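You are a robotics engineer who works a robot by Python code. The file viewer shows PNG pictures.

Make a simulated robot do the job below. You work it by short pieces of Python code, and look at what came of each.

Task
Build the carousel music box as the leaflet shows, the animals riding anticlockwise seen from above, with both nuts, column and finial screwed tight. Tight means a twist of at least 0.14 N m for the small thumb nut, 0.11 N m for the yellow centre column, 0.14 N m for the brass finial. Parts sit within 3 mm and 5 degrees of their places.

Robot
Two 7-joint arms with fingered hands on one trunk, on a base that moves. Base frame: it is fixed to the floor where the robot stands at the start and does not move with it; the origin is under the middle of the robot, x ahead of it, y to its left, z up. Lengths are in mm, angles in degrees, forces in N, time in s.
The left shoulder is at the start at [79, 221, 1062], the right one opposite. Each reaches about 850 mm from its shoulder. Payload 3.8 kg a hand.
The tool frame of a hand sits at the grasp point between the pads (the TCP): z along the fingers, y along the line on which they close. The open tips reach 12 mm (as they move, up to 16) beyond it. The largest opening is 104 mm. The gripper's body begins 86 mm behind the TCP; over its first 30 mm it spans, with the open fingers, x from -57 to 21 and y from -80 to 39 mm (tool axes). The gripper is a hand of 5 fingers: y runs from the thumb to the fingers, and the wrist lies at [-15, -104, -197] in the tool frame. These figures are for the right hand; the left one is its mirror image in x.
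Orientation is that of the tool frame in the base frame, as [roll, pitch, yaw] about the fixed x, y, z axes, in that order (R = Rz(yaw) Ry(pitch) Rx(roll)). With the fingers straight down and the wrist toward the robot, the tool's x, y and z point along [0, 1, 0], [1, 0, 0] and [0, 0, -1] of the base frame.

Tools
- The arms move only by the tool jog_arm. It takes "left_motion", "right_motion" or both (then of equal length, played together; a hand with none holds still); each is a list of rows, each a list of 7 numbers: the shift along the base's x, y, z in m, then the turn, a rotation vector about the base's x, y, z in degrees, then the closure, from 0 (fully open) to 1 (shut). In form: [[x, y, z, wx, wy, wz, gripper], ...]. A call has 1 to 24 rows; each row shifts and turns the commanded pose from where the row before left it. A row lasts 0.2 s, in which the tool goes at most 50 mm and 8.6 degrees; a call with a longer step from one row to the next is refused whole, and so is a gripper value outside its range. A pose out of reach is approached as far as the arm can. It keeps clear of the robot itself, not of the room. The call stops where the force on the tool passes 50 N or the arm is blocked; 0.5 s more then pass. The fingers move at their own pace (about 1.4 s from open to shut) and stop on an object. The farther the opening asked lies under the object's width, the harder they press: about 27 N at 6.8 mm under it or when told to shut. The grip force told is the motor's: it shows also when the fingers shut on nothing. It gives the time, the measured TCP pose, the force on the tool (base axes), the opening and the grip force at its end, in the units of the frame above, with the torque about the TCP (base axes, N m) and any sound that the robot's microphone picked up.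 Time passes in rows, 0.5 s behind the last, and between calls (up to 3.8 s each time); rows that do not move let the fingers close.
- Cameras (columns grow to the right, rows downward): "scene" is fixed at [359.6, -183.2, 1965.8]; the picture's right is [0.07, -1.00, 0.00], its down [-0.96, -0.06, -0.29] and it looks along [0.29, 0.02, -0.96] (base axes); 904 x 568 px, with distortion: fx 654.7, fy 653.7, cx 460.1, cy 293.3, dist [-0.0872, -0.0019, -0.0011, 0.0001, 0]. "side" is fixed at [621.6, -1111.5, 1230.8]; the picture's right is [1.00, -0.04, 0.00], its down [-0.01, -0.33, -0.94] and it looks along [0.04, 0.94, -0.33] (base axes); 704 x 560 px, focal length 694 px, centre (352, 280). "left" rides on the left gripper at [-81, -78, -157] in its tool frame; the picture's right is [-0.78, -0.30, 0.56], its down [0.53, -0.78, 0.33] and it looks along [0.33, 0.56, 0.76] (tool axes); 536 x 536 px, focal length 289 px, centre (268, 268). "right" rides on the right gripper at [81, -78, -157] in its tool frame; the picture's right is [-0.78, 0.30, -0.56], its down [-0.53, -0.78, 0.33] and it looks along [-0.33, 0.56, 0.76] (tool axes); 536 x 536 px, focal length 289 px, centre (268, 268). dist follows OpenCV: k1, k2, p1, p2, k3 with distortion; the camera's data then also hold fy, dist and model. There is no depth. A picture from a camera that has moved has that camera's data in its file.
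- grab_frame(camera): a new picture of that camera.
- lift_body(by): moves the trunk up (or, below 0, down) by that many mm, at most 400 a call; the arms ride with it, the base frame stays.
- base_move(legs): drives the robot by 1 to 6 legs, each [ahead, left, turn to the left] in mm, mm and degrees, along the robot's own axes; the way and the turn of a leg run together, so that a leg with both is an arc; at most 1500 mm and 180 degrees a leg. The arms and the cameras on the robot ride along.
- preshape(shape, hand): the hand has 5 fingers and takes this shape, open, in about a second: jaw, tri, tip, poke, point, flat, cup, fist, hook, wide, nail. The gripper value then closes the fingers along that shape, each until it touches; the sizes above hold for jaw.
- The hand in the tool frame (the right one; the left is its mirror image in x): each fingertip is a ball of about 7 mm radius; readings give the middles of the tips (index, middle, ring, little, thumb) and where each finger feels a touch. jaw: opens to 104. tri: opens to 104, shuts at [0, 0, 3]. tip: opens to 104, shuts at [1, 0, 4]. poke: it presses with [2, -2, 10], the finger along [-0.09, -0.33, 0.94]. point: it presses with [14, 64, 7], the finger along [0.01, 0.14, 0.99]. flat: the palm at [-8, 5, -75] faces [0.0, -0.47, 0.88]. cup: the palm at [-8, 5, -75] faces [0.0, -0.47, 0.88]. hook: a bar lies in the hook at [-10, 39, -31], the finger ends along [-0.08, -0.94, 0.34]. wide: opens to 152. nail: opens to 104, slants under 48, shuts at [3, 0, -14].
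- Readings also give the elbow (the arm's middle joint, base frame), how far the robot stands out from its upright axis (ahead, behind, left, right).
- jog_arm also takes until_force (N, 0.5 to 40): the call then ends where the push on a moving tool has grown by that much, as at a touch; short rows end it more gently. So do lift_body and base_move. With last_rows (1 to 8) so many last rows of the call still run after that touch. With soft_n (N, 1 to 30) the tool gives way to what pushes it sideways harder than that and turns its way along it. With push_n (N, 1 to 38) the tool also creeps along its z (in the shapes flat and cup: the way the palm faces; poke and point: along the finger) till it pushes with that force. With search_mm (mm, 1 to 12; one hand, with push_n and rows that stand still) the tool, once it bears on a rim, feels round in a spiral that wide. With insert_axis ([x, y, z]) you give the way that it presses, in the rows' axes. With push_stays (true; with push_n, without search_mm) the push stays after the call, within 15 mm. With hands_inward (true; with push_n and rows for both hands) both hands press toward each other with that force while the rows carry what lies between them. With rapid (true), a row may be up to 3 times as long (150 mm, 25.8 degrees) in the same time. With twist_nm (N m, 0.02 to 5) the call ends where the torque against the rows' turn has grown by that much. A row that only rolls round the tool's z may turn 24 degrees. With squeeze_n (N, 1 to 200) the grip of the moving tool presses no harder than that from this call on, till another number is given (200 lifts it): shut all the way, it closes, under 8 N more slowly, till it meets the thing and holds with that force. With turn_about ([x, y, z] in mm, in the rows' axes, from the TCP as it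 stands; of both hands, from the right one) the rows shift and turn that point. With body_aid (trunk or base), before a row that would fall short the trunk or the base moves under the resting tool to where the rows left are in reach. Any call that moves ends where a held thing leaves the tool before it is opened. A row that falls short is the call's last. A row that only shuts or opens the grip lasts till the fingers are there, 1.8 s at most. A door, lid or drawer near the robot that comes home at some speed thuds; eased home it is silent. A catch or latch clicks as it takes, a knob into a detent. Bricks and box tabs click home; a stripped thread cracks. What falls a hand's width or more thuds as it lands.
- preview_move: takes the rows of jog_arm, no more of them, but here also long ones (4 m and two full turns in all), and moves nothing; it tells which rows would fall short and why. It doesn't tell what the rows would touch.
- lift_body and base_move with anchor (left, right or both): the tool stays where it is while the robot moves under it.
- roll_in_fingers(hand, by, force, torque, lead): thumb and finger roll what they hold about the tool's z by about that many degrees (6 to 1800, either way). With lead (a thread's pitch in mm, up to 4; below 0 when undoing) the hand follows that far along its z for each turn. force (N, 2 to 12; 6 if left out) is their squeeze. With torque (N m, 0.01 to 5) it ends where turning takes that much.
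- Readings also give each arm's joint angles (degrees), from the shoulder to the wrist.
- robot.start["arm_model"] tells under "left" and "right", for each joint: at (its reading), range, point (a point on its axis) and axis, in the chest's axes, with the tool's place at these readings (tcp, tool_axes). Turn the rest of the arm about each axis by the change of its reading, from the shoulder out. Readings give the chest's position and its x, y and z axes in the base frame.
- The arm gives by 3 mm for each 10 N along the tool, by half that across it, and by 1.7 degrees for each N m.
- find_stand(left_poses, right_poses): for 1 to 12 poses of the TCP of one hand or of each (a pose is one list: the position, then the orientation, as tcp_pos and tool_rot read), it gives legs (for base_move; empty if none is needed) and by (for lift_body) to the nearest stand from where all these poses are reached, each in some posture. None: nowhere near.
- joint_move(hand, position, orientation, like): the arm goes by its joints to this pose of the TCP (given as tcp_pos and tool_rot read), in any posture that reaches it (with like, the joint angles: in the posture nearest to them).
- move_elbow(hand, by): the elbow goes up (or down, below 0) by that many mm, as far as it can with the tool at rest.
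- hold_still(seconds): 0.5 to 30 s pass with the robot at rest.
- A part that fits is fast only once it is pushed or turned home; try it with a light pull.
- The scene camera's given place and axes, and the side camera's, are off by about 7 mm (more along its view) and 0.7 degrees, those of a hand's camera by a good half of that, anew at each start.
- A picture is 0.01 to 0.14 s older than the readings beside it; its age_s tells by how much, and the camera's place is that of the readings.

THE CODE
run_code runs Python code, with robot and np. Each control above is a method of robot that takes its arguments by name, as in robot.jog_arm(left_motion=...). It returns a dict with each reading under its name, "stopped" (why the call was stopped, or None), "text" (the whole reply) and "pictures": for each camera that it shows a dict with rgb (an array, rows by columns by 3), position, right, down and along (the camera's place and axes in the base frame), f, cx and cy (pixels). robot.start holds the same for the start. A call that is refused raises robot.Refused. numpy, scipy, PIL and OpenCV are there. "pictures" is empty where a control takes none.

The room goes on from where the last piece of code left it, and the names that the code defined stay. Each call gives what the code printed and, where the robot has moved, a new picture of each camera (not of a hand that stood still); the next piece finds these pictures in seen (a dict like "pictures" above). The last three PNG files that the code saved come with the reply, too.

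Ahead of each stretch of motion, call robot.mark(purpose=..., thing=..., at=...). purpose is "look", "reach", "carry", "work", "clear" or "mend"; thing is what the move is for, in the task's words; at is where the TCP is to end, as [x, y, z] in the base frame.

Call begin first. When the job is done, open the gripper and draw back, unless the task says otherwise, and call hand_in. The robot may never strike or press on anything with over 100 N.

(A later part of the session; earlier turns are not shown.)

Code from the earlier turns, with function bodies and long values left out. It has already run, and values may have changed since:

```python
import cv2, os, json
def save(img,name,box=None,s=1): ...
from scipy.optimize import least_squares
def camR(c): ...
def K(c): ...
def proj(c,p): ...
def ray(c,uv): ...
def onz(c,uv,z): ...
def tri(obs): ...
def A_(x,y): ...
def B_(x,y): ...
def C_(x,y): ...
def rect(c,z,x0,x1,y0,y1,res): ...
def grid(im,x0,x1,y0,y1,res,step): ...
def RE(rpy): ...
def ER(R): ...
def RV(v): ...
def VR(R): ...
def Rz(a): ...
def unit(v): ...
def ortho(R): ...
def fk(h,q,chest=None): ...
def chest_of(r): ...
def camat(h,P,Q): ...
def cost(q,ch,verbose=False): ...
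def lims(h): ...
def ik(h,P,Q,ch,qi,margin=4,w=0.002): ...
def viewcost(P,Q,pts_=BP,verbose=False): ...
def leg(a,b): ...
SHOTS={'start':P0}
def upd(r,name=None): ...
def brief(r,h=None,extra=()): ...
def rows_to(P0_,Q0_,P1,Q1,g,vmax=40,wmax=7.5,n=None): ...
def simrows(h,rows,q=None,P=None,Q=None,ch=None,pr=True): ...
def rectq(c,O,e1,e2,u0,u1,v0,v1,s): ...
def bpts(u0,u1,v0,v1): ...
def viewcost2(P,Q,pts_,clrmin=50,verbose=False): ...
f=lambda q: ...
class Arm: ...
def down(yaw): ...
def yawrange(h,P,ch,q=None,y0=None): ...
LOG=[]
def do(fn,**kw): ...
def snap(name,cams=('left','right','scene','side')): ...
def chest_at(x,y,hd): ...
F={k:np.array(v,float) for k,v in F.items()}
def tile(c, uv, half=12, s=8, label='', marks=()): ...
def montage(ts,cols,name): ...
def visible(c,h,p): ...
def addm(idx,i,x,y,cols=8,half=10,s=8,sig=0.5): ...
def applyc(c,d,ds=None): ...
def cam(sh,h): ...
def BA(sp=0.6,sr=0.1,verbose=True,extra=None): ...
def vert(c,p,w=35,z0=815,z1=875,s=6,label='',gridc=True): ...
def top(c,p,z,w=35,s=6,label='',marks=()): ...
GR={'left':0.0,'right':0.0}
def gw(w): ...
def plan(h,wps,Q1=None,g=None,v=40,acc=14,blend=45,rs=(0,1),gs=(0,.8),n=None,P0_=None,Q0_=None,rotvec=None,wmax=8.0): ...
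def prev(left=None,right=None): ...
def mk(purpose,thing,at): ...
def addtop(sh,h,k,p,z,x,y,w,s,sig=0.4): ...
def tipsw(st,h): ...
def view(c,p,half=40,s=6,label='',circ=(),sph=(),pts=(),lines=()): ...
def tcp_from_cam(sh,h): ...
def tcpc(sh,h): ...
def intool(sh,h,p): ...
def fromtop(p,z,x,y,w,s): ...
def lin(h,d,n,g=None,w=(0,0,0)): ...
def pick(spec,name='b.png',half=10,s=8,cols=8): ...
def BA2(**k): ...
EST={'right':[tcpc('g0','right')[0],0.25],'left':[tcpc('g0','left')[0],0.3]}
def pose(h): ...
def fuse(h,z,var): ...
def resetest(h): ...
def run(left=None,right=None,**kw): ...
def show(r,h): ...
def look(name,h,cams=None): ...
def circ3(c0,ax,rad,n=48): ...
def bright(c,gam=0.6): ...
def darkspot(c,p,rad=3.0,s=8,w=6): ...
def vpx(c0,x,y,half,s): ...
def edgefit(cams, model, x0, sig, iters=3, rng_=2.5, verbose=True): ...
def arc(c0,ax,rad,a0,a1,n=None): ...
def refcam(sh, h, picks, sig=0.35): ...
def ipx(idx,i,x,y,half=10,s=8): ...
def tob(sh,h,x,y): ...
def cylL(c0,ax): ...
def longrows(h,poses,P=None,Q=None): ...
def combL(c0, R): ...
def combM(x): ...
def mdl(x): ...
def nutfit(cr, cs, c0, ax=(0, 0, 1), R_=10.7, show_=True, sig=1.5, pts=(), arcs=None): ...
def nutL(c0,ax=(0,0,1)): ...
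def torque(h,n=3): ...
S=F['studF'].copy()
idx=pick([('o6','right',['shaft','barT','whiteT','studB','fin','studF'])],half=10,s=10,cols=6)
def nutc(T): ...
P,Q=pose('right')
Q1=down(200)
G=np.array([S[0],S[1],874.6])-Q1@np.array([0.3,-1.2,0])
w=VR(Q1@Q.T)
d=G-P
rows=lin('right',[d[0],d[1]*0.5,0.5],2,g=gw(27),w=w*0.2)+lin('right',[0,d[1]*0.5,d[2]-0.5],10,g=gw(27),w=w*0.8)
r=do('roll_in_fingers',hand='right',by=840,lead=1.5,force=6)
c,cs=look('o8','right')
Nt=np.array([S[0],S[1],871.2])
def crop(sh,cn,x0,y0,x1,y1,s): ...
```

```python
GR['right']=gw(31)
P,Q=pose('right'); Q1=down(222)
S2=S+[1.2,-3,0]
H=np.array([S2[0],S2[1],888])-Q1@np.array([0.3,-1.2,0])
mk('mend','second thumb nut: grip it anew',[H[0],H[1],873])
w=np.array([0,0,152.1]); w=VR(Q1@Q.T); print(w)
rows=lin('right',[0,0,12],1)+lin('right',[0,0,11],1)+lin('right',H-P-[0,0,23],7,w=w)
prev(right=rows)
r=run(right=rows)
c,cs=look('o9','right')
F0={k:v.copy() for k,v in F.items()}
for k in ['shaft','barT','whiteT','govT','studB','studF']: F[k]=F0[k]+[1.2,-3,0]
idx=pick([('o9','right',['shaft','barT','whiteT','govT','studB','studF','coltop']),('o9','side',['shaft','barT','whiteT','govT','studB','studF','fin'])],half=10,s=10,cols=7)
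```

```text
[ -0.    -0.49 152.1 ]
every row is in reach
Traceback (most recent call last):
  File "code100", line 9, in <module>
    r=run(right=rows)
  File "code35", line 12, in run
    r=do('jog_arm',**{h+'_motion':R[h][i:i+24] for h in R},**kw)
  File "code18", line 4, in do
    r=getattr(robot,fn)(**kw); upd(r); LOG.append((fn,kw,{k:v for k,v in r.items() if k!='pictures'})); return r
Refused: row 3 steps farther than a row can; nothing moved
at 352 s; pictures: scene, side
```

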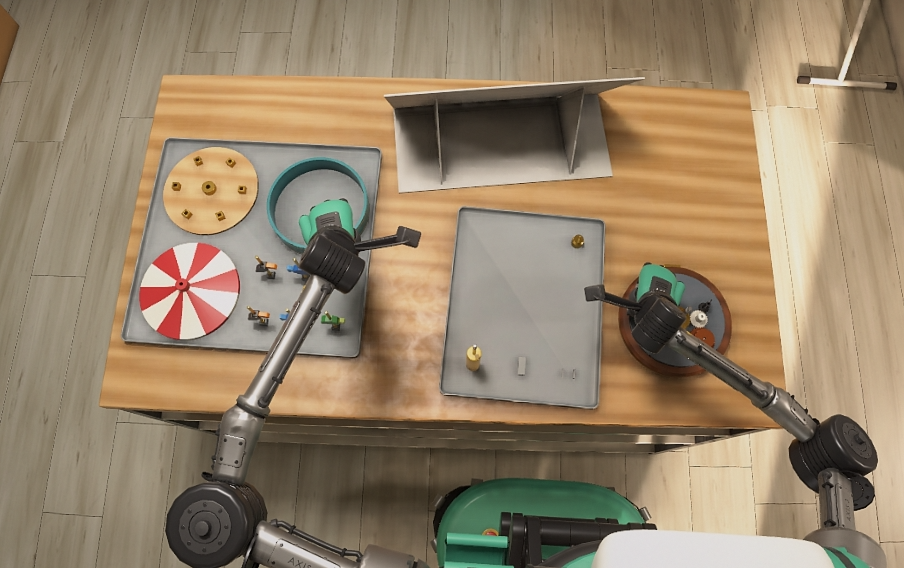

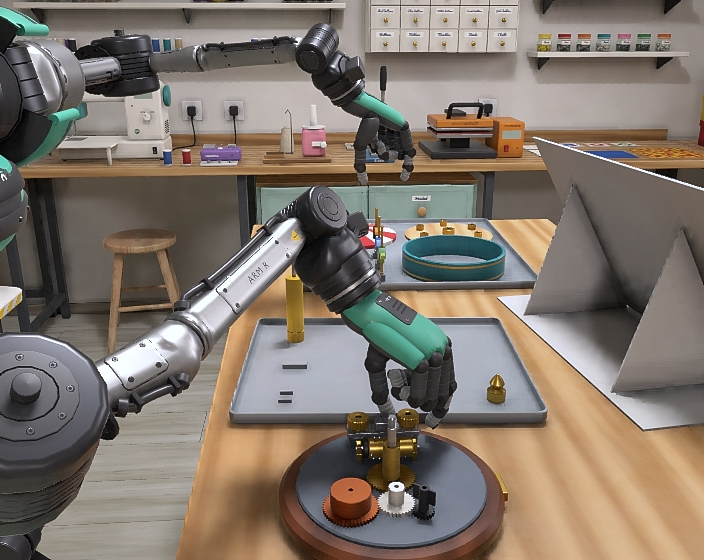

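```python
rows=lin('right',[0,0,11],1)+lin('right',[0,0,10],1,w=[0,0,4])+lin('right',H-P-[0,0,21],3,w=[0,-0.3,24])+lin('right',[0,0,0],7,w=[0,0,124])
r=run(right=rows)
c,cs=look('o9','right')
F0={k:v.copy() for k,v in F.items()}
for k in ['shaft','barT','whiteT','govT','studB','studF']: F[k]=F0[k]+[1.2,-3,0]
idx=pick([('o9','right',['shaft','barT','whiteT','govT','studB','studF','coltop']),('o9','side',['shaft','barT','whiteT','govT','studB','studF','fin'])],half=10,s=10,cols=7)
```

```text
t355.2 right [701.2, -501.7, 888.9] [179.8, -0.1, -138.3] F [0.1, -0.8, -0.1] M [0.01, 0.0, -0.01] w 31.1 g 0.1 | stop: None
   tips [0.2, 23.3, 3.9] [-8.9, -3.4, -46.9] [-0.5, -23.3, 3.2] q [74.2, 18.4, -61.1, 55.0, 97.5, -100.6, -96.9] elb [485.3, -712.4, 1075.8]
   est [ 701.55 -501.71  888.73] 0.81
at 355 s; pictures: scene, right, side, b.png
```

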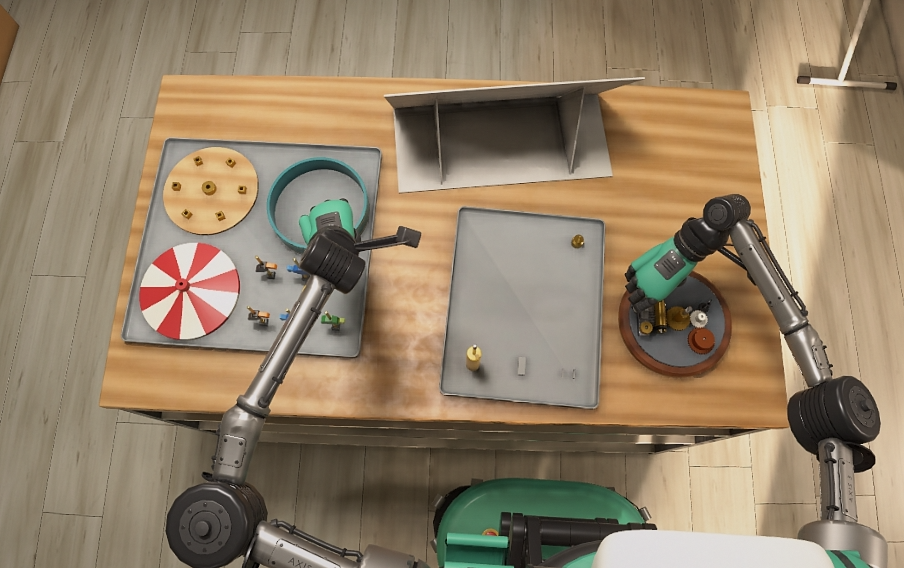

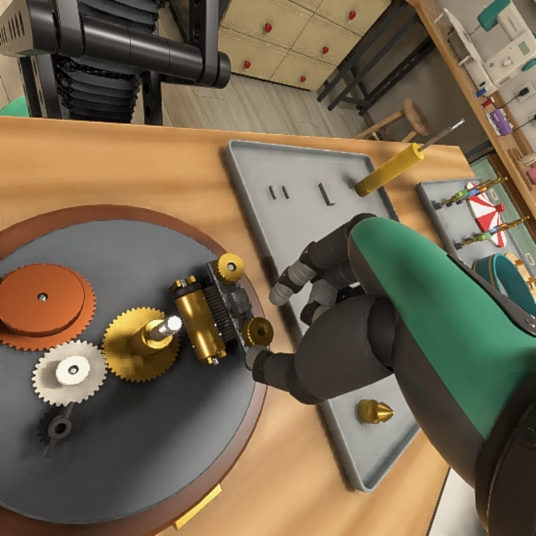

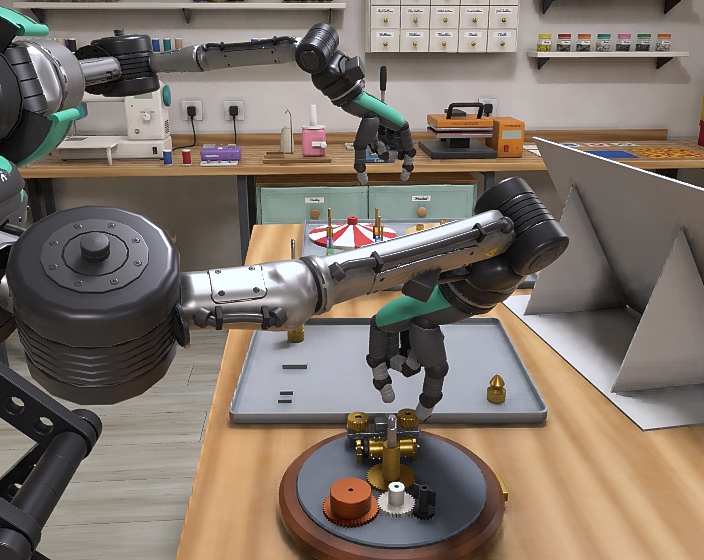

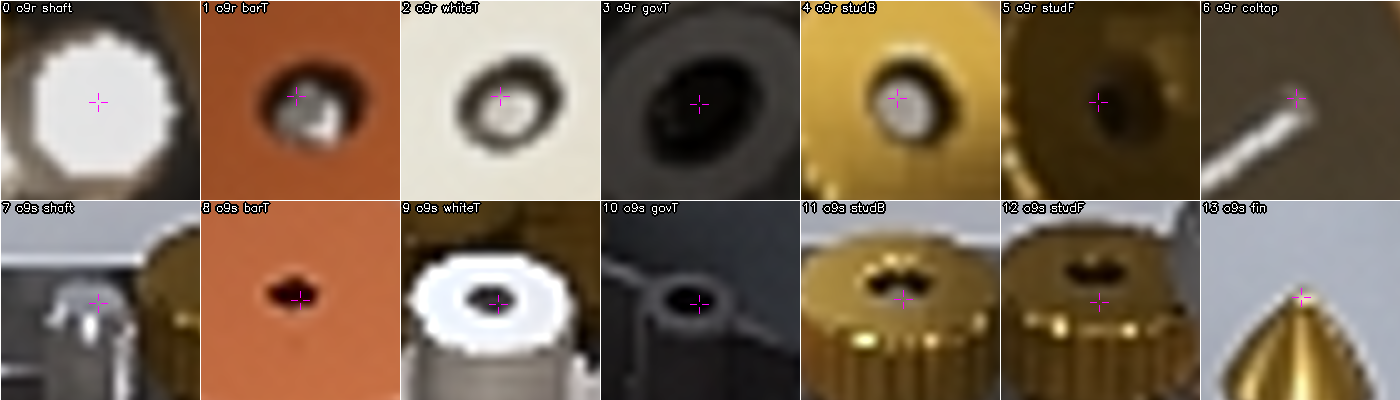

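```python
def patchshift(shA,shB,cn,uv,half=7,srch=6,up=6,uvB=None):
    A=SHOTS[shA][cn]['rgb'].astype(np.float32); B=SHOTS[shB][cn]['rgb'].astype(np.float32)
    u,v=int(round(uv[0])),int(round(uv[1])); ub,vb=(u,v) if uvB is None else (int(round(uvB[0])),int(round(uvB[1])))
    a=cv2.resize(A[v-half:v+half,u-half:u+half],None,fx=up,fy=up,interpolation=cv2.INTER_CUBIC)
    b=cv2.resize(B[vb-half-srch:vb+half+srch,ub-half-srch:ub+half+srch],None,fx=up,fy=up,interpolation=cv2.INTER_CUBIC)
    m=cv2.matchTemplate(b,a,cv2.TM_CCOEFF_NORMED); y,x=np.unravel_index(np.argmax(m),m.shape)
    return np.array([x/up-srch+ub-u,y/up-srch+vb-v]),m.max()
cs0=cam('o3','side'); obs=[]
pts={'barT':F0['barT'],'whiteT':F0['whiteT'],'govT':F0['govT'],'nutB':F0['studB']+[0,0,1],'plate':onz(cs0,(501,486),838),'shaftb':F0['shaft']*[1,1,0]+[0,0,880]}
for k,p in pts.items():
    d,q=patchshift('o3','o9','side',proj(cs0,p),half=8); print(k,d.round(2),round(q,2)); obs.append((p,d))
def mv(p,x,c0=F0['shaft']): 
    q=np.array(p,float)-c0*[1,1,0]; return Rz(x[2])@q+c0*[1,1,0]+[x[0],x[1],0]
r_=least_squares(lambda x:np.concatenate([proj(cs0,mv(p,x))-proj(cs0,p)-d for p,d in obs]),np.zeros(3),loss='soft_l1',f_scale=0.2); print(r_.x,r_.fun.round(2))
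for k in ['shaft','barT','whiteT','govT','studB','studF']: F[k]=mv(F0[k],r_.x)
c=refcam('o9','right',[(F['shaft'],ipx(idx,0,102,106,10,10)),(F['barT'],ipx(idx,1,312,106,10,10)),(F['whiteT'],ipx(idx,2,510,105,10,10)),(F['govT'],ipx(idx,3,703,111,10,10)),(F['studB'],ipx(idx,4,902,109,10,10)),(F['coltop'],ipx(idx,6,1303,102,10,10))])
Nt,res=tri([(c,ipx(idx,5,1128,103,10,10)),(cs,ipx(idx,12,1095,271,10,10))]); print('nutF',Nt,res,F['studF'])
Nb_,res=tri([(c,ipx(idx,4,912,105,10,10)),(cs,ipx(idx,11,898,283,10,10))]); print('nutB',Nb_,res,F['studB'])
EST['right']=[tcpc('o9','right')[0].copy(),0.3]; print(EST['right'])
montage([top(c,F['studF']+[-15,-10,0],z,45,6,f'z{z}') for z in (858,866)],2,'a.png')
```

```text
barT [0.83 1.83] 0.99
whiteT [1.33 1.83] 0.97
govT [1.33 2.  ] 0.8
nutB [1.   1.33] 0.89
plate [1.67 2.  ] 0.96
shaftb [1.   1.83] 0.84
[ 0.8  -2.77 -0.11] [ 0.11  0.07 -0.19  0.1  -0.06  0.    0.04  0.05 -0.06 -0.05  0.15 -0.17]
refcam shift [-0.66  0.24  0.2  -0.08  0.08  0.02] res [ 0.2  0.5 -0.5 -0.3 -0.2 -0.2  0.4 -0.1  0.1 -0.3 -0.2  0.2]
nutF [ 703.29 -503.01  873.66] [array([-0. , -0.2]), array([0.1, 0. ])] [ 703.38 -502.67  869.95]
nutB [ 653.32 -504.42  871.71] [array([ 0. , -0.5]), array([0.3, 0.2])] [ 653.25 -504.34  870.21]
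[array([ 700.05, -502.38,  888.66]), 0.3]
at 355 s; pictures: a.png
```

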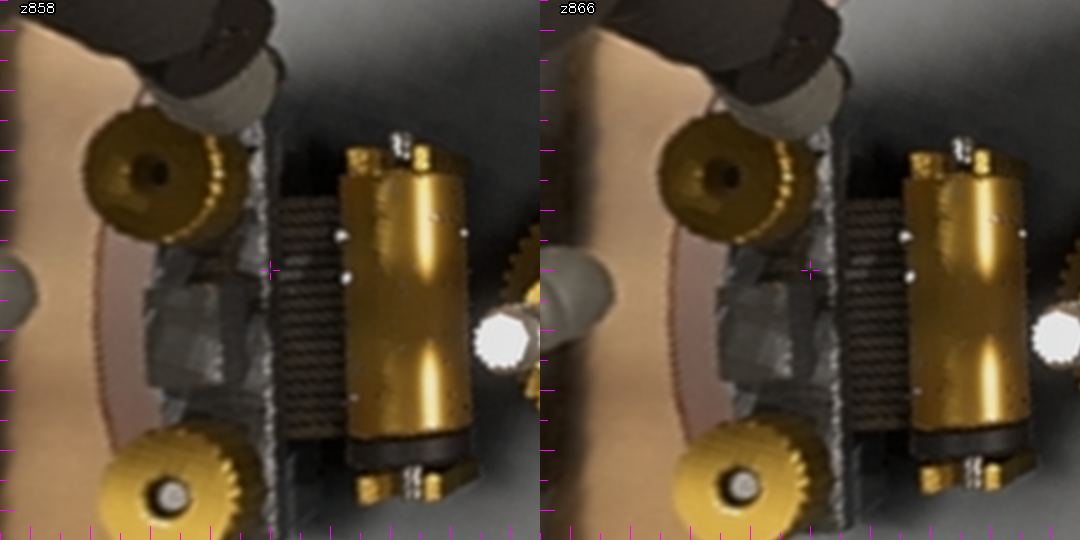

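```python
S=F['studF'].copy()
P,Q=pose('right')
G=np.array([S[0],S[1],873.4])-Q@np.array([0.3,-1.0,0])
mk('work','screw the second thumb nut down',G)
d=G-P; print(d)
r=run(right=lin('right',[d[0],d[1],-5],1)+lin('right',[0,0,d[2]+5],2,g=gw(27))+[[0,0,0,0,0,0,1.0]],squeeze_n=14)
print(r['right_mean force'] if 'right_mean force' in r else '')
m0=r['right_moment']
r=run(right=lin('right',[0,0,-0.3],10,w=[0,0,-78]),twist_nm=0.12)
c,cs=look('p0','right')
Nt=np.array([S[0],S[1],873.3]); print(intool('p0','right',Nt))
montage([view(c,Nt,31,8,'nutF',circ=nutc(Nt)[:2],pts=[Nt]),view(cs,Nt,31,8,'side F',circ=nutc(Nt)[:1],pts=[Nt])],2,'a.png')
```

```text
[  2.89   0.66 -15.25]
t357.3 right [705.3, -501.8, 872.2] [179.9, -0.3, -138.3] F [1.7, -0.8, -0.2] M [0.06, -0.02, 0.01] w 19.9 g 14.2 | stop: None
   tips [1.9, 15.4, 2.6] [-8.8, -4.0, -53.5] [-0.1, -15.2, 2.4] q [73.7, 16.9, -61.6, 51.7, 96.3, -99.6, -99.3] elb [488.2, -701.3, 1073.9]
   * right_touch : [[1.8, 11.5, 2.2], None, None, None, [0.5, -9.8, 2.6]]
   est [ 703.64 -501.74  873.05] 0.49

t359.8 right [704.0, -502.6, 872.8] [179.9, -0.5, 143.7] F [-0.7, -5.3, -1.4] M [-0.05, 0.0, 0.02] w 19.2 g 13.7 | stop: None
   tips [1.9, 15.4, 2.6] [-8.1, -1.9, -58.8] [0.2, -15.3, 2.6] q [60.4, 41.7, -60.3, 97.7, 69.3, -60.0, -7.3] elb [415.4, -820.2, 1046.7]
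   * right_touch : [[0.7, 11.1, 3.1], None, None, None, [-0.4, -10.4, 2.7]]
   est [ 703.85 -502.24  872.78] 0.68
[ 0.29 -0.54 -0.4 ]
at 360 s; pictures: scene, right, side, a.png
```

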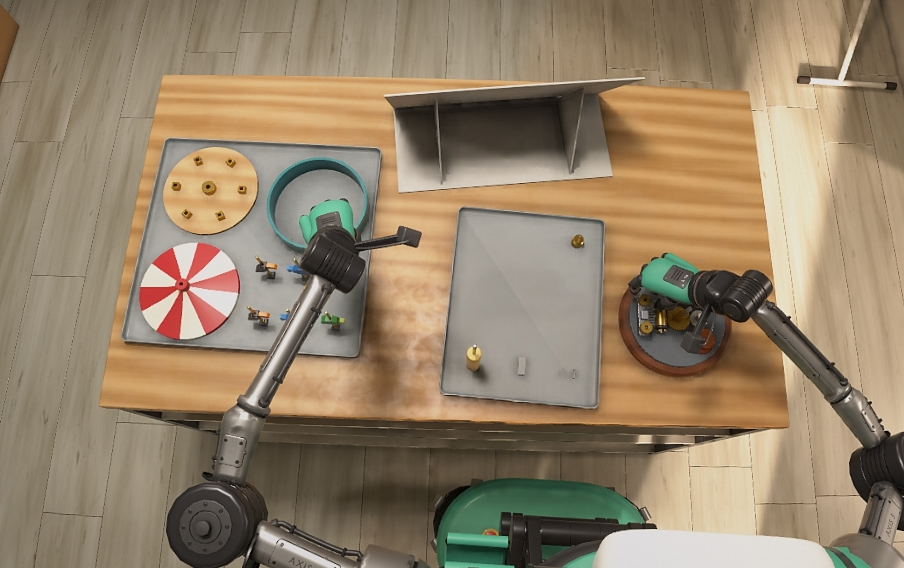

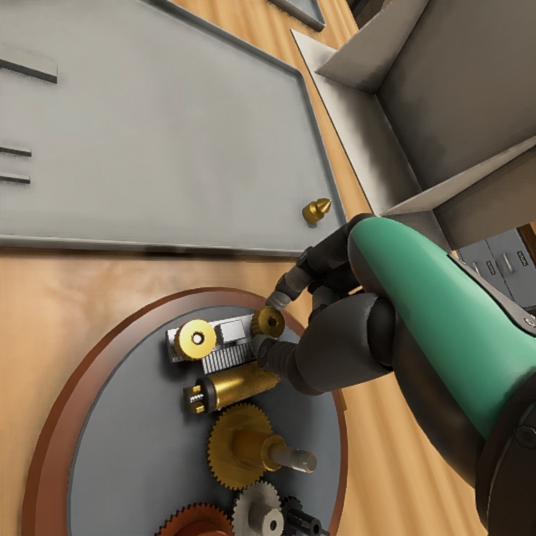

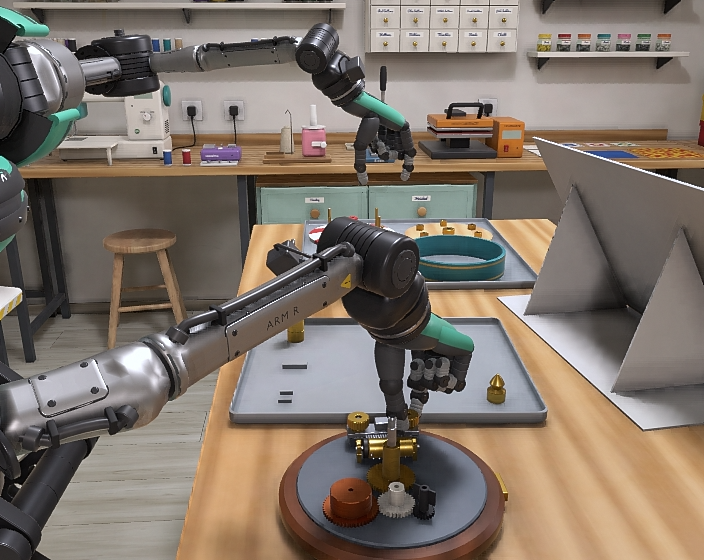

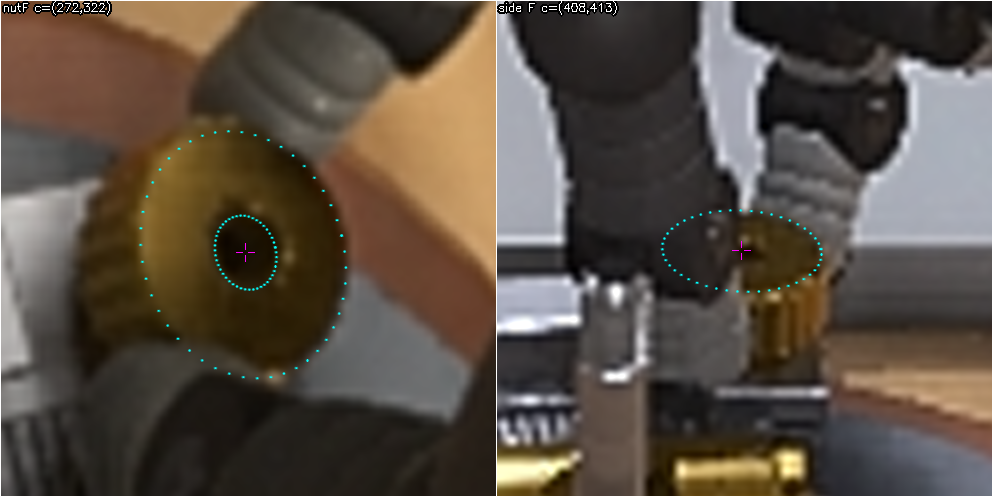

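```python
def stroke(h,ang=78,sq=14,tw=0.12,wopen=26,dz=-0.3,shift=(0,0,0),nfw=10):
    # open, turn back, pinch, turn on; returns the reply of the turn
    r=run(**{h:[[0,0,0,0,0,0,gw(wopen)]]+(lin(h,shift,1,g=gw(wopen),w=[0,0,6]) if np.linalg.norm(shift)>0 else lin(h,[0,0,0],1,g=gw(wopen),w=[0,0,6]))+lin(h,[0,0,0],4,g=gw(wopen),w=[0,0,ang-6])+[[0,0,0,0,0,0,1.0]]},squeeze_n=sq)
    return run(**{h:lin(h,[0,0,dz],nfw,w=[0,0,-ang])},twist_nm=tw)
sh=np.array([-0.1,-0.8,0])
for i in range(4):
    r=stroke('right',shift=sh)
    f=np.array(r['right_ft_force']); sh=np.r_[np.clip(f[:2]*0.12,-0.7,0.7),0] if np.linalg.norm(f[:2])>2 else np.zeros(3)
    if r['stopped'] or np.linalg.norm(f)>9: break
c,cs=look('p1','right')
Nt=np.array([S[0],S[1],871.7]); print(intool('p1','right',Nt))
montage([view(c,Nt,31,8,'nutF',circ=nutc(Nt)[:2],pts=[Nt]),view(cs,Nt,31,8,'side F',circ=nutc(Nt)[:1],pts=[Nt])],2,'a.png')
```

```text
t363.9 right [705.3, -501.8, 872.3] [179.6, -0.3, -138.3] F [0.0, 0.4, 0.6] M [0.02, 0.02, 0.0] w 19.3 g 14.0 | stop: None
   tips [0.0, 16.0, 3.0] [-7.6, -4.0, -53.6] [0.7, -15.3, 1.8] q [74.0, 17.0, -62.1, 51.4, 97.1, -99.7, -99.5] elb [485.7, -705.3, 1074.4]
   * right_touch : [[-0.4, 11.8, 3.7], None, None, None, [0.6, -10.0, 3.4]]
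   est [ 704.7  -502.37  872.54] 0.69
t366.4 right [706.0, -503.9, 872.0] [180.0, -0.5, 143.7] F [-0.2, -3.4, 0.6] M [-0.01, 0.0, 0.04] w 18.8 g 8.0 | stop: None
   tips [0.9, 15.5, 3.7] [-8.4, -2.0, -59.2] [0.1, -15.2, 2.3] q [60.7, 41.8, -60.7, 97.5, 69.5, -59.8, -7.3] elb [414.7, -818.5, 1044.1]
   * right_touch : [[1.2, 10.4, 2.7], None, None, None, [1.1, -10.8, 3.3]]
   est [ 705.52 -503.33  872.09] 0.71
t369.5 right [705.5, -503.4, 871.8] [180.0, -0.3, -138.4] F [-0.9, -0.2, 0.6] M [0.04, -0.01, 0.01] w 19.3 g 13.9 | stop: None
   tips [1.1, 15.5, 4.4] [-8.4, -3.4, -50.0] [-0.1, -15.1, 2.5] q [74.0, 17.4, -62.5, 51.9, 97.3, -99.4, -99.2] elb [484.0, -705.6, 1077.3]
   * right_touch : [[0.1, 11.4, 3.6], None, None, None, [-0.4, -10.0, 2.0]]
   est [ 705.5  -503.52  871.91] 0.71
t371.9 right [705.5, -503.8, 872.5] [179.9, -0.3, 143.7] F [-1.3, -0.9, -0.3] M [-0.01, -0.02, -0.01] w 17.3 g 14.4 | stop: None
   tips [2.7, 15.3, 4.5] [-8.0, -1.6, -59.2] [-0.6, -15.2, 3.1] q [61.6, 42.2, -61.6, 97.8, 70.0, -59.4, -7.2] elb [416.0, -821.1, 1047.1]
   * right_touch : [[1.3, 11.5, 3.8], None, None, None, [1.1, -10.2, 3.0]]
   est [ 705.5  -503.7   872.17] 0.71
t375.4 right [704.2, -501.9, 873.3] [179.9, -0.3, -138.0] F [-1.8, 2.0, 0.7] M [0.03, 0.0, -0.01] w 17.2 g 13.5 | stop: None
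   tips [1.1, 15.0, 4.7] [-8.4, -2.9, -52.8] [0.4, -14.9, 1.6] q [75.1, 17.8, -64.8, 52.1, 99.4, -98.6, -99.3] elb [490.1, -706.1, 1078.7]
   * right_touch : [[1.0, 10.1, 3.8], None, None, None, [0.0, -9.9, 2.3]]
   est [ 704.68 -502.56  872.88] 0.71
t377.9 right [704.2, -502.4, 873.2] [179.8, -0.6, 143.7] F [0.8, 0.2, 0.6] M [0.03, -0.01, 0.0] w 16.6 g 13.3 | stop: None
   tips [0.1, 13.9, 3.6] [-7.5, -2.0, -58.7] [0.4, -16.0, 3.4] q [63.0, 42.9, -63.6, 97.8, 71.2, -58.0, -6.7] elb [414.4, -824.4, 1053.6]
   * right_touch : [[0.9, 10.1, 4.1], None, None, None, [0.1, -11.0, 2.3]]
   est [ 704.38 -502.46  872.97] 0.71
t381.4 right [704.6, -501.7, 873.4] [180.0, -0.4, -138.1] F [-1.5, 1.5, 0.2] M [0.02, 0.03, -0.01] w 17.4 g 13.8 | stop: None
   tips [0.6, 15.4, 4.4] [-7.8, -3.4, -51.9] [-0.8, -14.2, 2.7] q [75.1, 17.5, -64.4, 51.9, 98.8, -99.0, -99.3] elb [485.8, -706.9, 1078.7]
   * right_touch : [[0.8, 11.4, 3.8], None, None, None, [1.4, -9.9, 1.3]]
   est [ 704.52 -501.98  873.24] 0.71
t383.9 right [705.7, -501.4, 873.6] [179.9, -0.6, 143.8] F [0.5, -0.7, 1.7] M [-0.01, 0.02, 0.03] w 15.6 g 7.0 | stop: None
   tips [0.4, 14.8, 4.0] [-8.3, -2.0, -59.6] [0.4, -17.1, 3.3] q [63.2, 42.7, -63.8, 97.3, 71.3, -58.0, -6.9] elb [418.3, -821.6, 1057.0]
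   * right_touch : [[1.4, 10.7, 4.6], None, None, None, [0.8, -10.5, 1.9]]
   est [ 705.26 -501.61  873.36] 0.71
[ 1.23 -1.63  2.08]
at 384 s; pictures: scene, right, side, a.png
```

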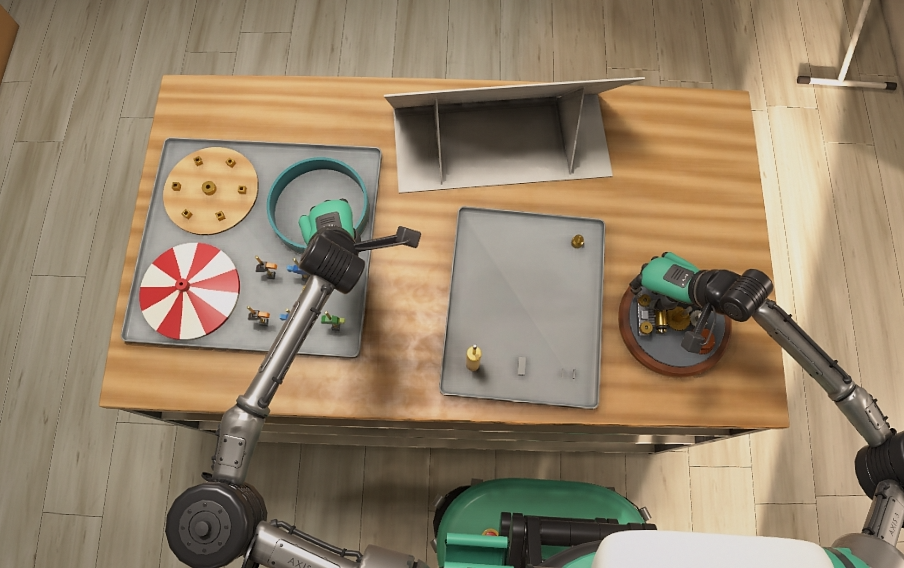

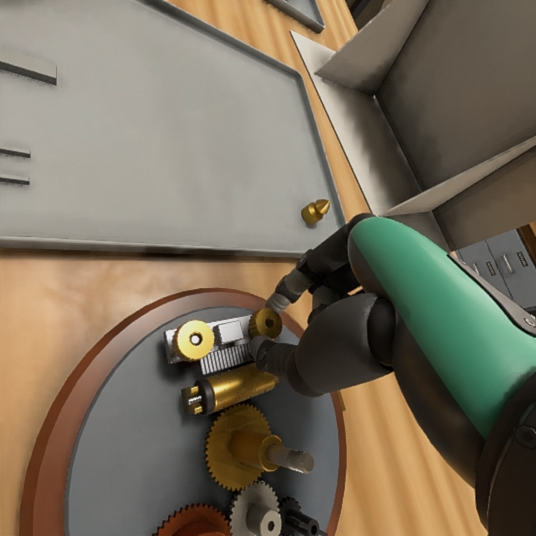

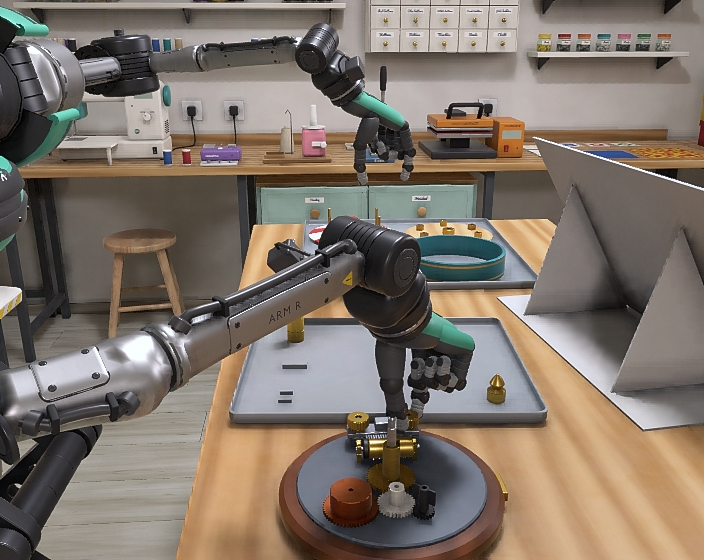

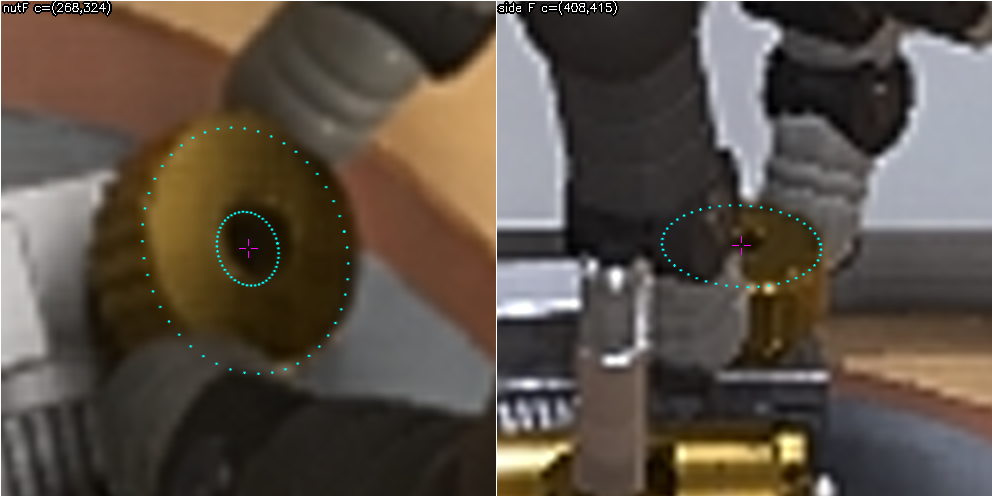

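```python
sh=np.array([-0.7,-0.4,-2.2])
for i in range(3):
    r=stroke('right',shift=sh,sq=20,tw=0.11,nfw=16)
    f=np.array(r['right_ft_force']); sh=np.r_[np.clip(f[:2]*0.12,-0.7,0.7),0] if np.linalg.norm(f[:2])>2 else np.zeros(3)
    sh[2]=np.clip(871.3-EST['right'][0][2],-1,0.5)
    if r['stopped'] or np.linalg.norm(f)>9: break
torque('right',2)
c,cs=look('p2','right')
Nt=np.array([S[0],S[1],871.7]); print(intool('p2','right',Nt))
montage([view(c,Nt,31,8,'nutF',circ=nutc(Nt)[:2],pts=[Nt]),view(cs,Nt,31,8,'side F',circ=nutc(Nt)[:1],pts=[Nt])],2,'a.png')
```

```text
t387.4 right [704.0, -500.9, 871.1] [179.9, -0.3, -138.2] F [-0.3, 1.7, 0.1] M [0.08, 0.01, -0.05] w 15.3 g 20.1 | stop: None
   tips [1.2, 14.7, 3.7] [-8.5, -4.3, -52.3] [0.2, -15.6, 1.7] q [75.1, 17.9, -65.5, 52.0, 99.7, -98.1, -99.5] elb [487.1, -707.6, 1078.2]
   * right_touch : [[1.9, 10.7, 4.9], None, None, None, [0.9, -9.8, 1.9]]
   est [ 704.26 -501.54  871.29] 0.69
t391.0 right [705.0, -503.7, 872.3] [180.0, -0.5, 143.6] F [2.2, 0.9, 0.6] M [0.0, -0.07, 0.0] w 14.4 g 19.8 | stop: None
   tips [1.2, 14.7, 3.7] [-8.5, -2.9, -59.5] [3.6, -14.7, 2.6] q [64.1, 43.4, -65.5, 97.6, 71.6, -56.9, -6.4] elb [417.1, -827.2, 1060.0]
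   * right_touch : [[2.0, 11.5, 3.7], None, None, None, [3.0, -9.6, 3.2]]
   est [ 704.72 -502.89  871.81] 0.71
t394.7 right [704.7, -503.3, 871.1] [180.0, -0.2, -138.1] F [-1.8, 2.2, 0.6] M [0.0, 0.01, -0.02] w 13.9 g 20.0 | stop: None
   tips [0.5, 15.4, 4.2] [-8.5, -4.1, -52.4] [-0.2, -13.3, 2.6] q [76.3, 18.5, -68.1, 52.2, 102.0, -97.0, -99.7] elb [489.2, -710.2, 1085.4]
   * right_touch : [[-0.3, 11.1, 4.0], None, None, None, [0.6, -10.0, 3.2]]
   est [ 704.81 -503.11  871.17] 0.71
t398.3 right [704.4, -503.6, 870.7] [179.8, -0.2, 143.8] F [-1.7, -0.2, 1.0] M [0.04, -0.01, 0.02] w 13.4 g 20.1 | stop: None
   tips [0.5, 15.4, 4.2] [-9.3, -3.1, -59.5] [1.3, -15.4, 3.3] q [64.6, 43.6, -66.3, 97.8, 71.6, -56.3, -6.2] elb [414.0, -823.9, 1059.1]
   * right_touch : [[1.3, 11.6, 3.7], None, None, None, [0.9, -9.8, 3.1]]
   est [ 704.55 -503.42  870.76] 0.71
t402.0 right [704.9, -503.9, 871.7] [180.0, -0.4, -138.6] F [3.4, 1.8, 1.0] M [0.07, 0.05, -0.09] w 18.6 g 19.8 | stop: None
   tips [3.5, 16.0, 3.9] [-8.7, -3.3, -52.4] [0.0, -12.6, 3.2] q [76.1, 18.1, -67.6, 51.4, 101.5, -97.5, -99.8] elb [488.5, -708.1, 1084.3]
   * right_touch : [[4.1, 14.4, 4.8], None, None, None, [0.0, -8.7, 2.9]]
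   est [ 704.77 -503.72  871.54] 0.71
t404.5 right [702.8, -503.1, 871.2] [-179.9, -0.9, -178.2] F [-3.6, -2.4, 0.4] M [0.02, 0.03, 0.1] w 16.6 g 20.2 | stop: stopped in row 9 (right hand): the torque grew by the amount asked; the commanded pose is now the measured one
   tips [0.0, 14.5, 3.1] [-8.1, -2.3, -58.8] [2.8, -12.8, 2.0] q [68.1, 34.4, -64.2, 78.2, 96.7, -72.6, -57.9] elb [447.4, -786.0, 1061.0]
   * right_touch : [[0.1, 12.8, 3.0], None, None, None, [1.4, -8.6, 1.4]]
   est [ 702.8 -503.1  871.2] 0.89
Mz [0.1, 0.07, 0.05] 0.073
[-1.38  0.78 -1.45]
at 406 s; pictures: scene, right, side, a.png
```

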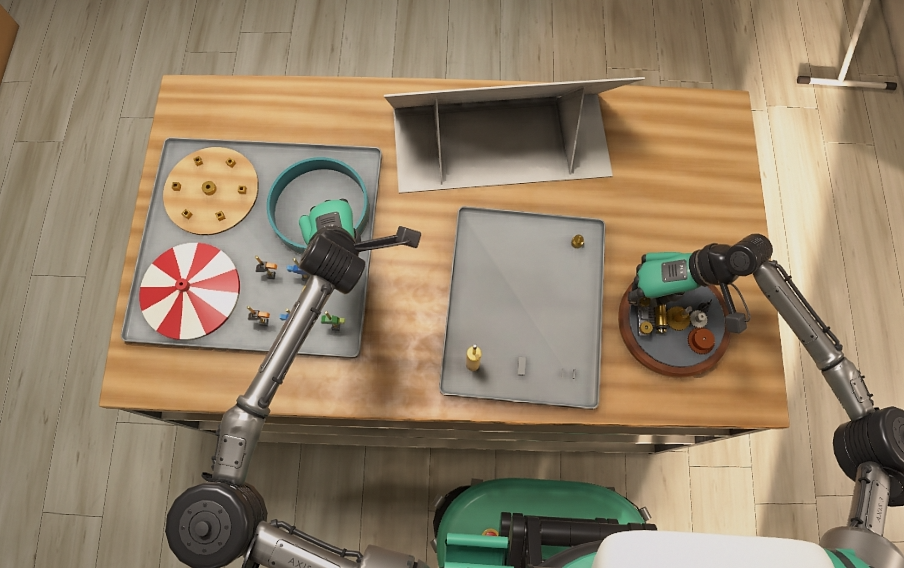

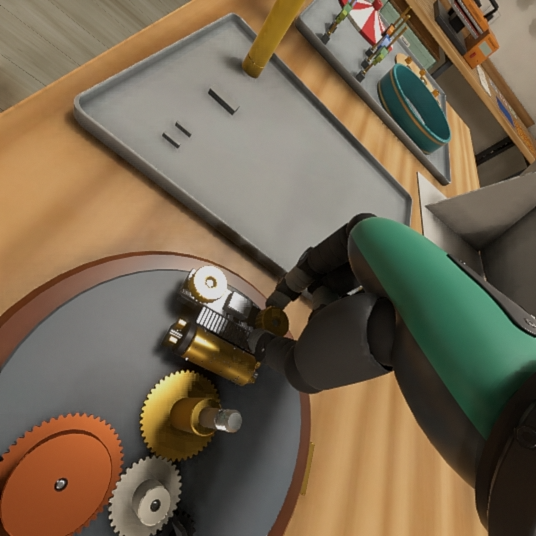

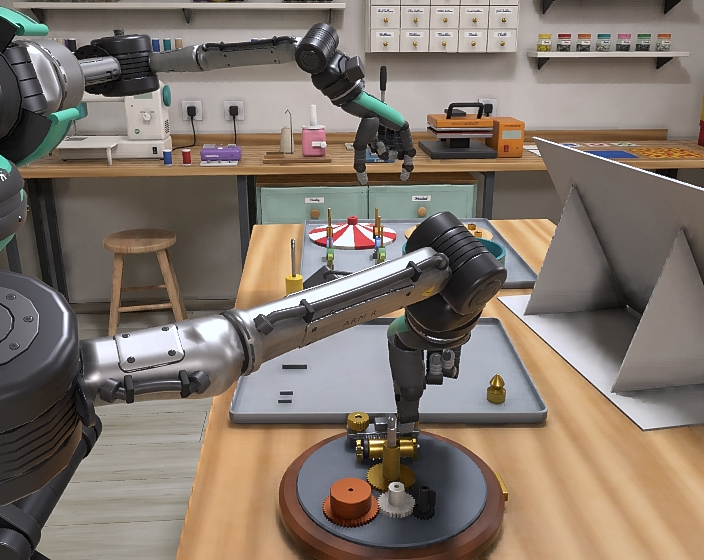

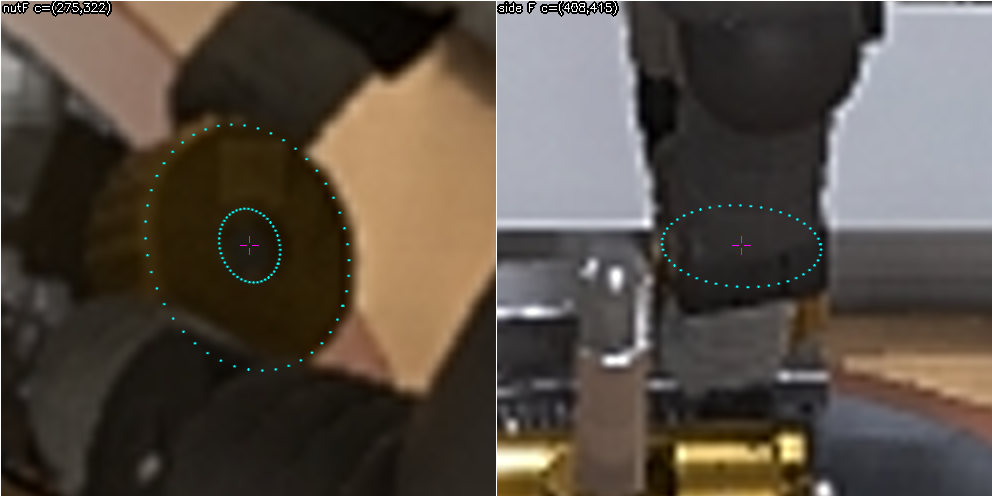

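```python
mk('work','tighten the second thumb nut',pose('right')[0])
r=run(right=lin('right',[0,0,0],19,w=[0,0,-38]),twist_nm=0.12,squeeze_n=22)
torque('right',2)
c,cs=look('p3','right')
montage([view(c,Nt,31,8,'nutF',circ=nutc(Nt)[:2],pts=[Nt]),view(cs,Nt,31,8,'side F',circ=nutc(Nt)[:1],pts=[Nt])],2,'a.png')
```

```text
t412.1 right [701.5, -499.8, 869.4] [179.9, -1.2, 144.1] F [-1.5, 4.3, -0.8] M [0.09, 0.06, 0.19] w 5.7 g 22.3 | stop: None
   tips [2.5, 4.5, 1.9] [-8.1, -2.3, -58.8] [-3.5, -1.4, -0.2] q [64.8, 43.5, -66.8, 97.3, 73.0, -56.2, -6.8] elb [417.6, -823.6, 1061.5]
   * right_touch : [[1.4, 5.1, 4.4], None, None, None, [-4.6, -5.2, 3.5]]
   est [ 701.77 -501.79  869.87] 0.61
Mz [0.19, 0.15, 0.15] 0.163
at 413 s; pictures: scene, right, side, a.png
```

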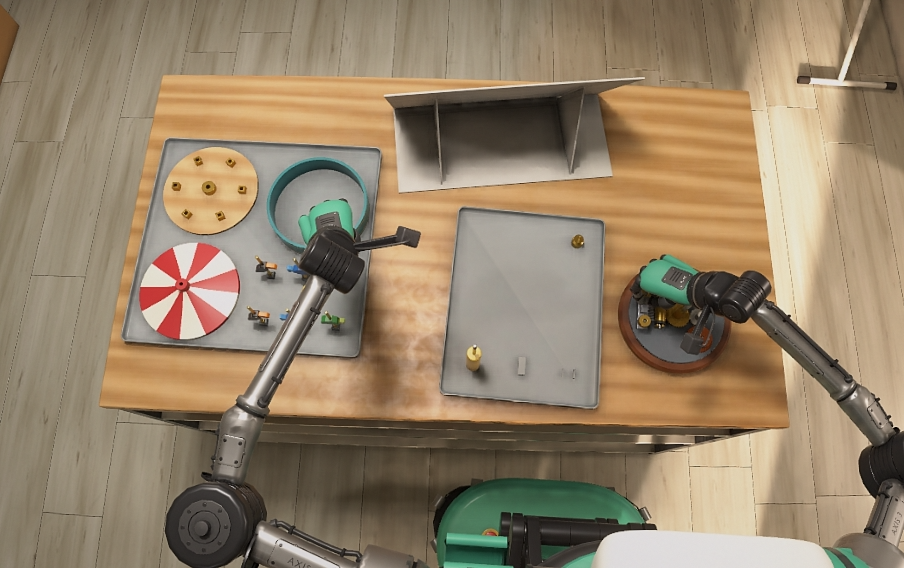

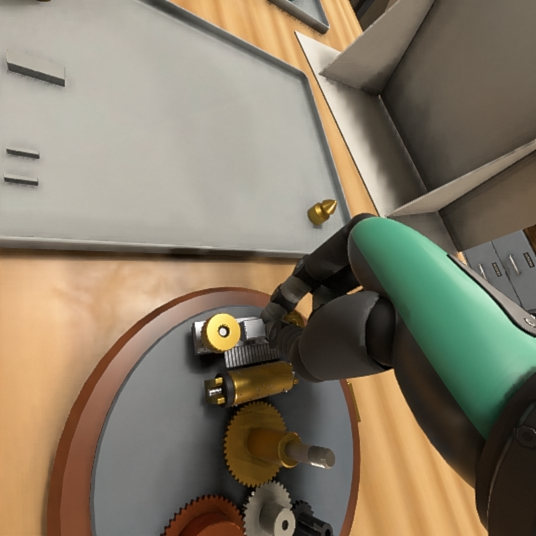

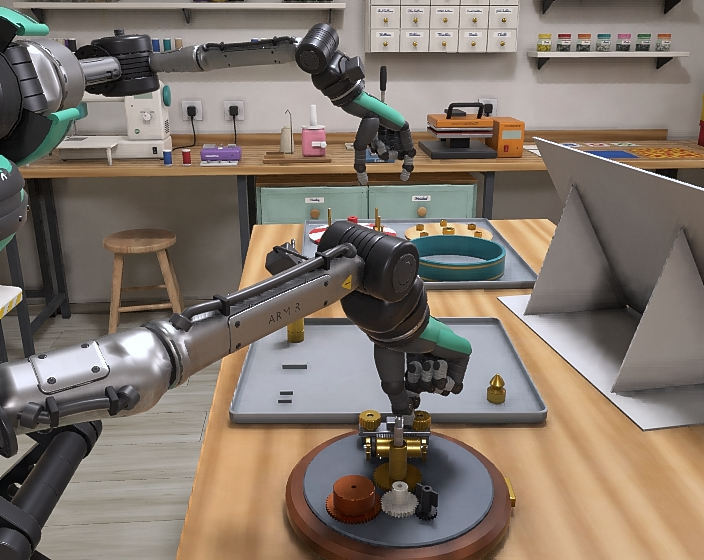

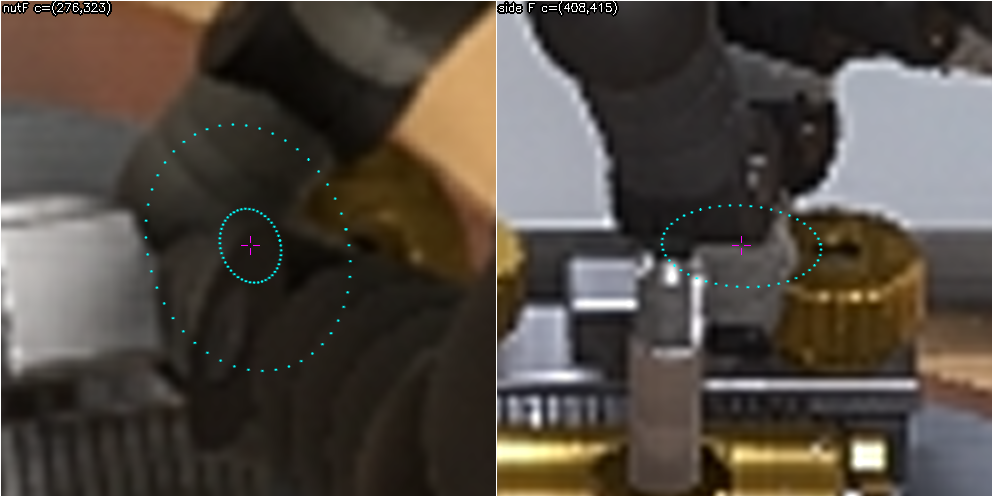

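```python
P,Q=pose('right')
S3=np.array([715.5,-503,870])
H=np.array([S3[0],S3[1],893.])
mk('mend','second thumb nut: grip it anew with three fingers',[H[0],H[1],872])
Q1=down(192); w=VR(Q1@Q.T); print(w)
rows=lin('right',[0,0,3],1,g=gw(9))+lin('right',[0,0,12],2,g=gw(10))+lin('right',H-P-[0,0,15],6,g=gw(30),w=w)
r=run(right=rows,squeeze_n=22)
r=do('preshape',shape='tri',hand='right'); GR['right']=0; show(r,'right')
c,cs=look('p4','right')
obs=[]
for k,p in pts.items():
    d,q=patchshift('o3','p4','side',proj(cs0,p),half=8,srch=18); print(k,d.round(2),round(q,2)); obs.append((p,d))
r_=least_squares(lambda x:np.concatenate([proj(cs0,mv(p,x))-proj(cs0,p)-d for p,d in obs]),np.zeros(3),loss='soft_l1',f_scale=0.2); print(r_.x,r_.fun.round(2))
for k in ['shaft','barT','whiteT','govT','studB','studF']: F[k]=mv(F0[k],r_.x)
idx=pick([('p4','right',['shaft','barT','whiteT','govT','studB','studF','fin']),('p4','side',['shaft','barT','whiteT','govT','studB','studF','fin'])],half=10,s=10,cols=7)
```

```text
[-0.36 -1.19 47.9 ]
t415.4 right [717.7, -504.1, 893.0] [179.7, 0.5, -168.3] F [-0.2, 0.0, 0.4] M [-0.01, 0.01, 0.0] w 30.7 g 0.0 | stop: None
   tips [0.0, 21.9, 4.0] [-8.1, -4.4, -46.6] [0.9, -22.9, 3.2] q [71.6, 29.3, -62.4, 69.7, 99.0, -80.9, -69.4] elb [463.5, -765.1, 1072.8]
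   est [ 716.59 -503.54  893.  ] 0.63
t416.3 right [718.0, -504.1, 893.0] [179.8, 0.6, -168.4] F [0.4, -0.2, 0.0] M [-0.02, -0.01, -0.01] w 100.4 g 0.1 | stop: None
   tips [8.1, 55.1, 4.0] [-9.7, 54.2, 4.7] [0.1, -58.2, 2.2] q [71.6, 29.3, -62.4, 69.6, 99.0, -80.9, -69.2] elb [462.8, -762.7, 1075.2]
barT [ 4.33 -0.83] 0.98
whiteT [5. 2.] 0.97
govT [4.5  3.83] 0.78
nutB [14.83  0.  ] 0.97
plate [11.17  9.67] 0.91
shaftb [8.83 1.  ] 0.59
[ 8.08 -3.23 -6.04] [ 0.12 -0.06 -0.01  0.08 -0.33  0.02  0.13  0.06 -0.45 -0.42  0.32  0.78]
at 416 s; pictures: scene, right, side, b.png
```

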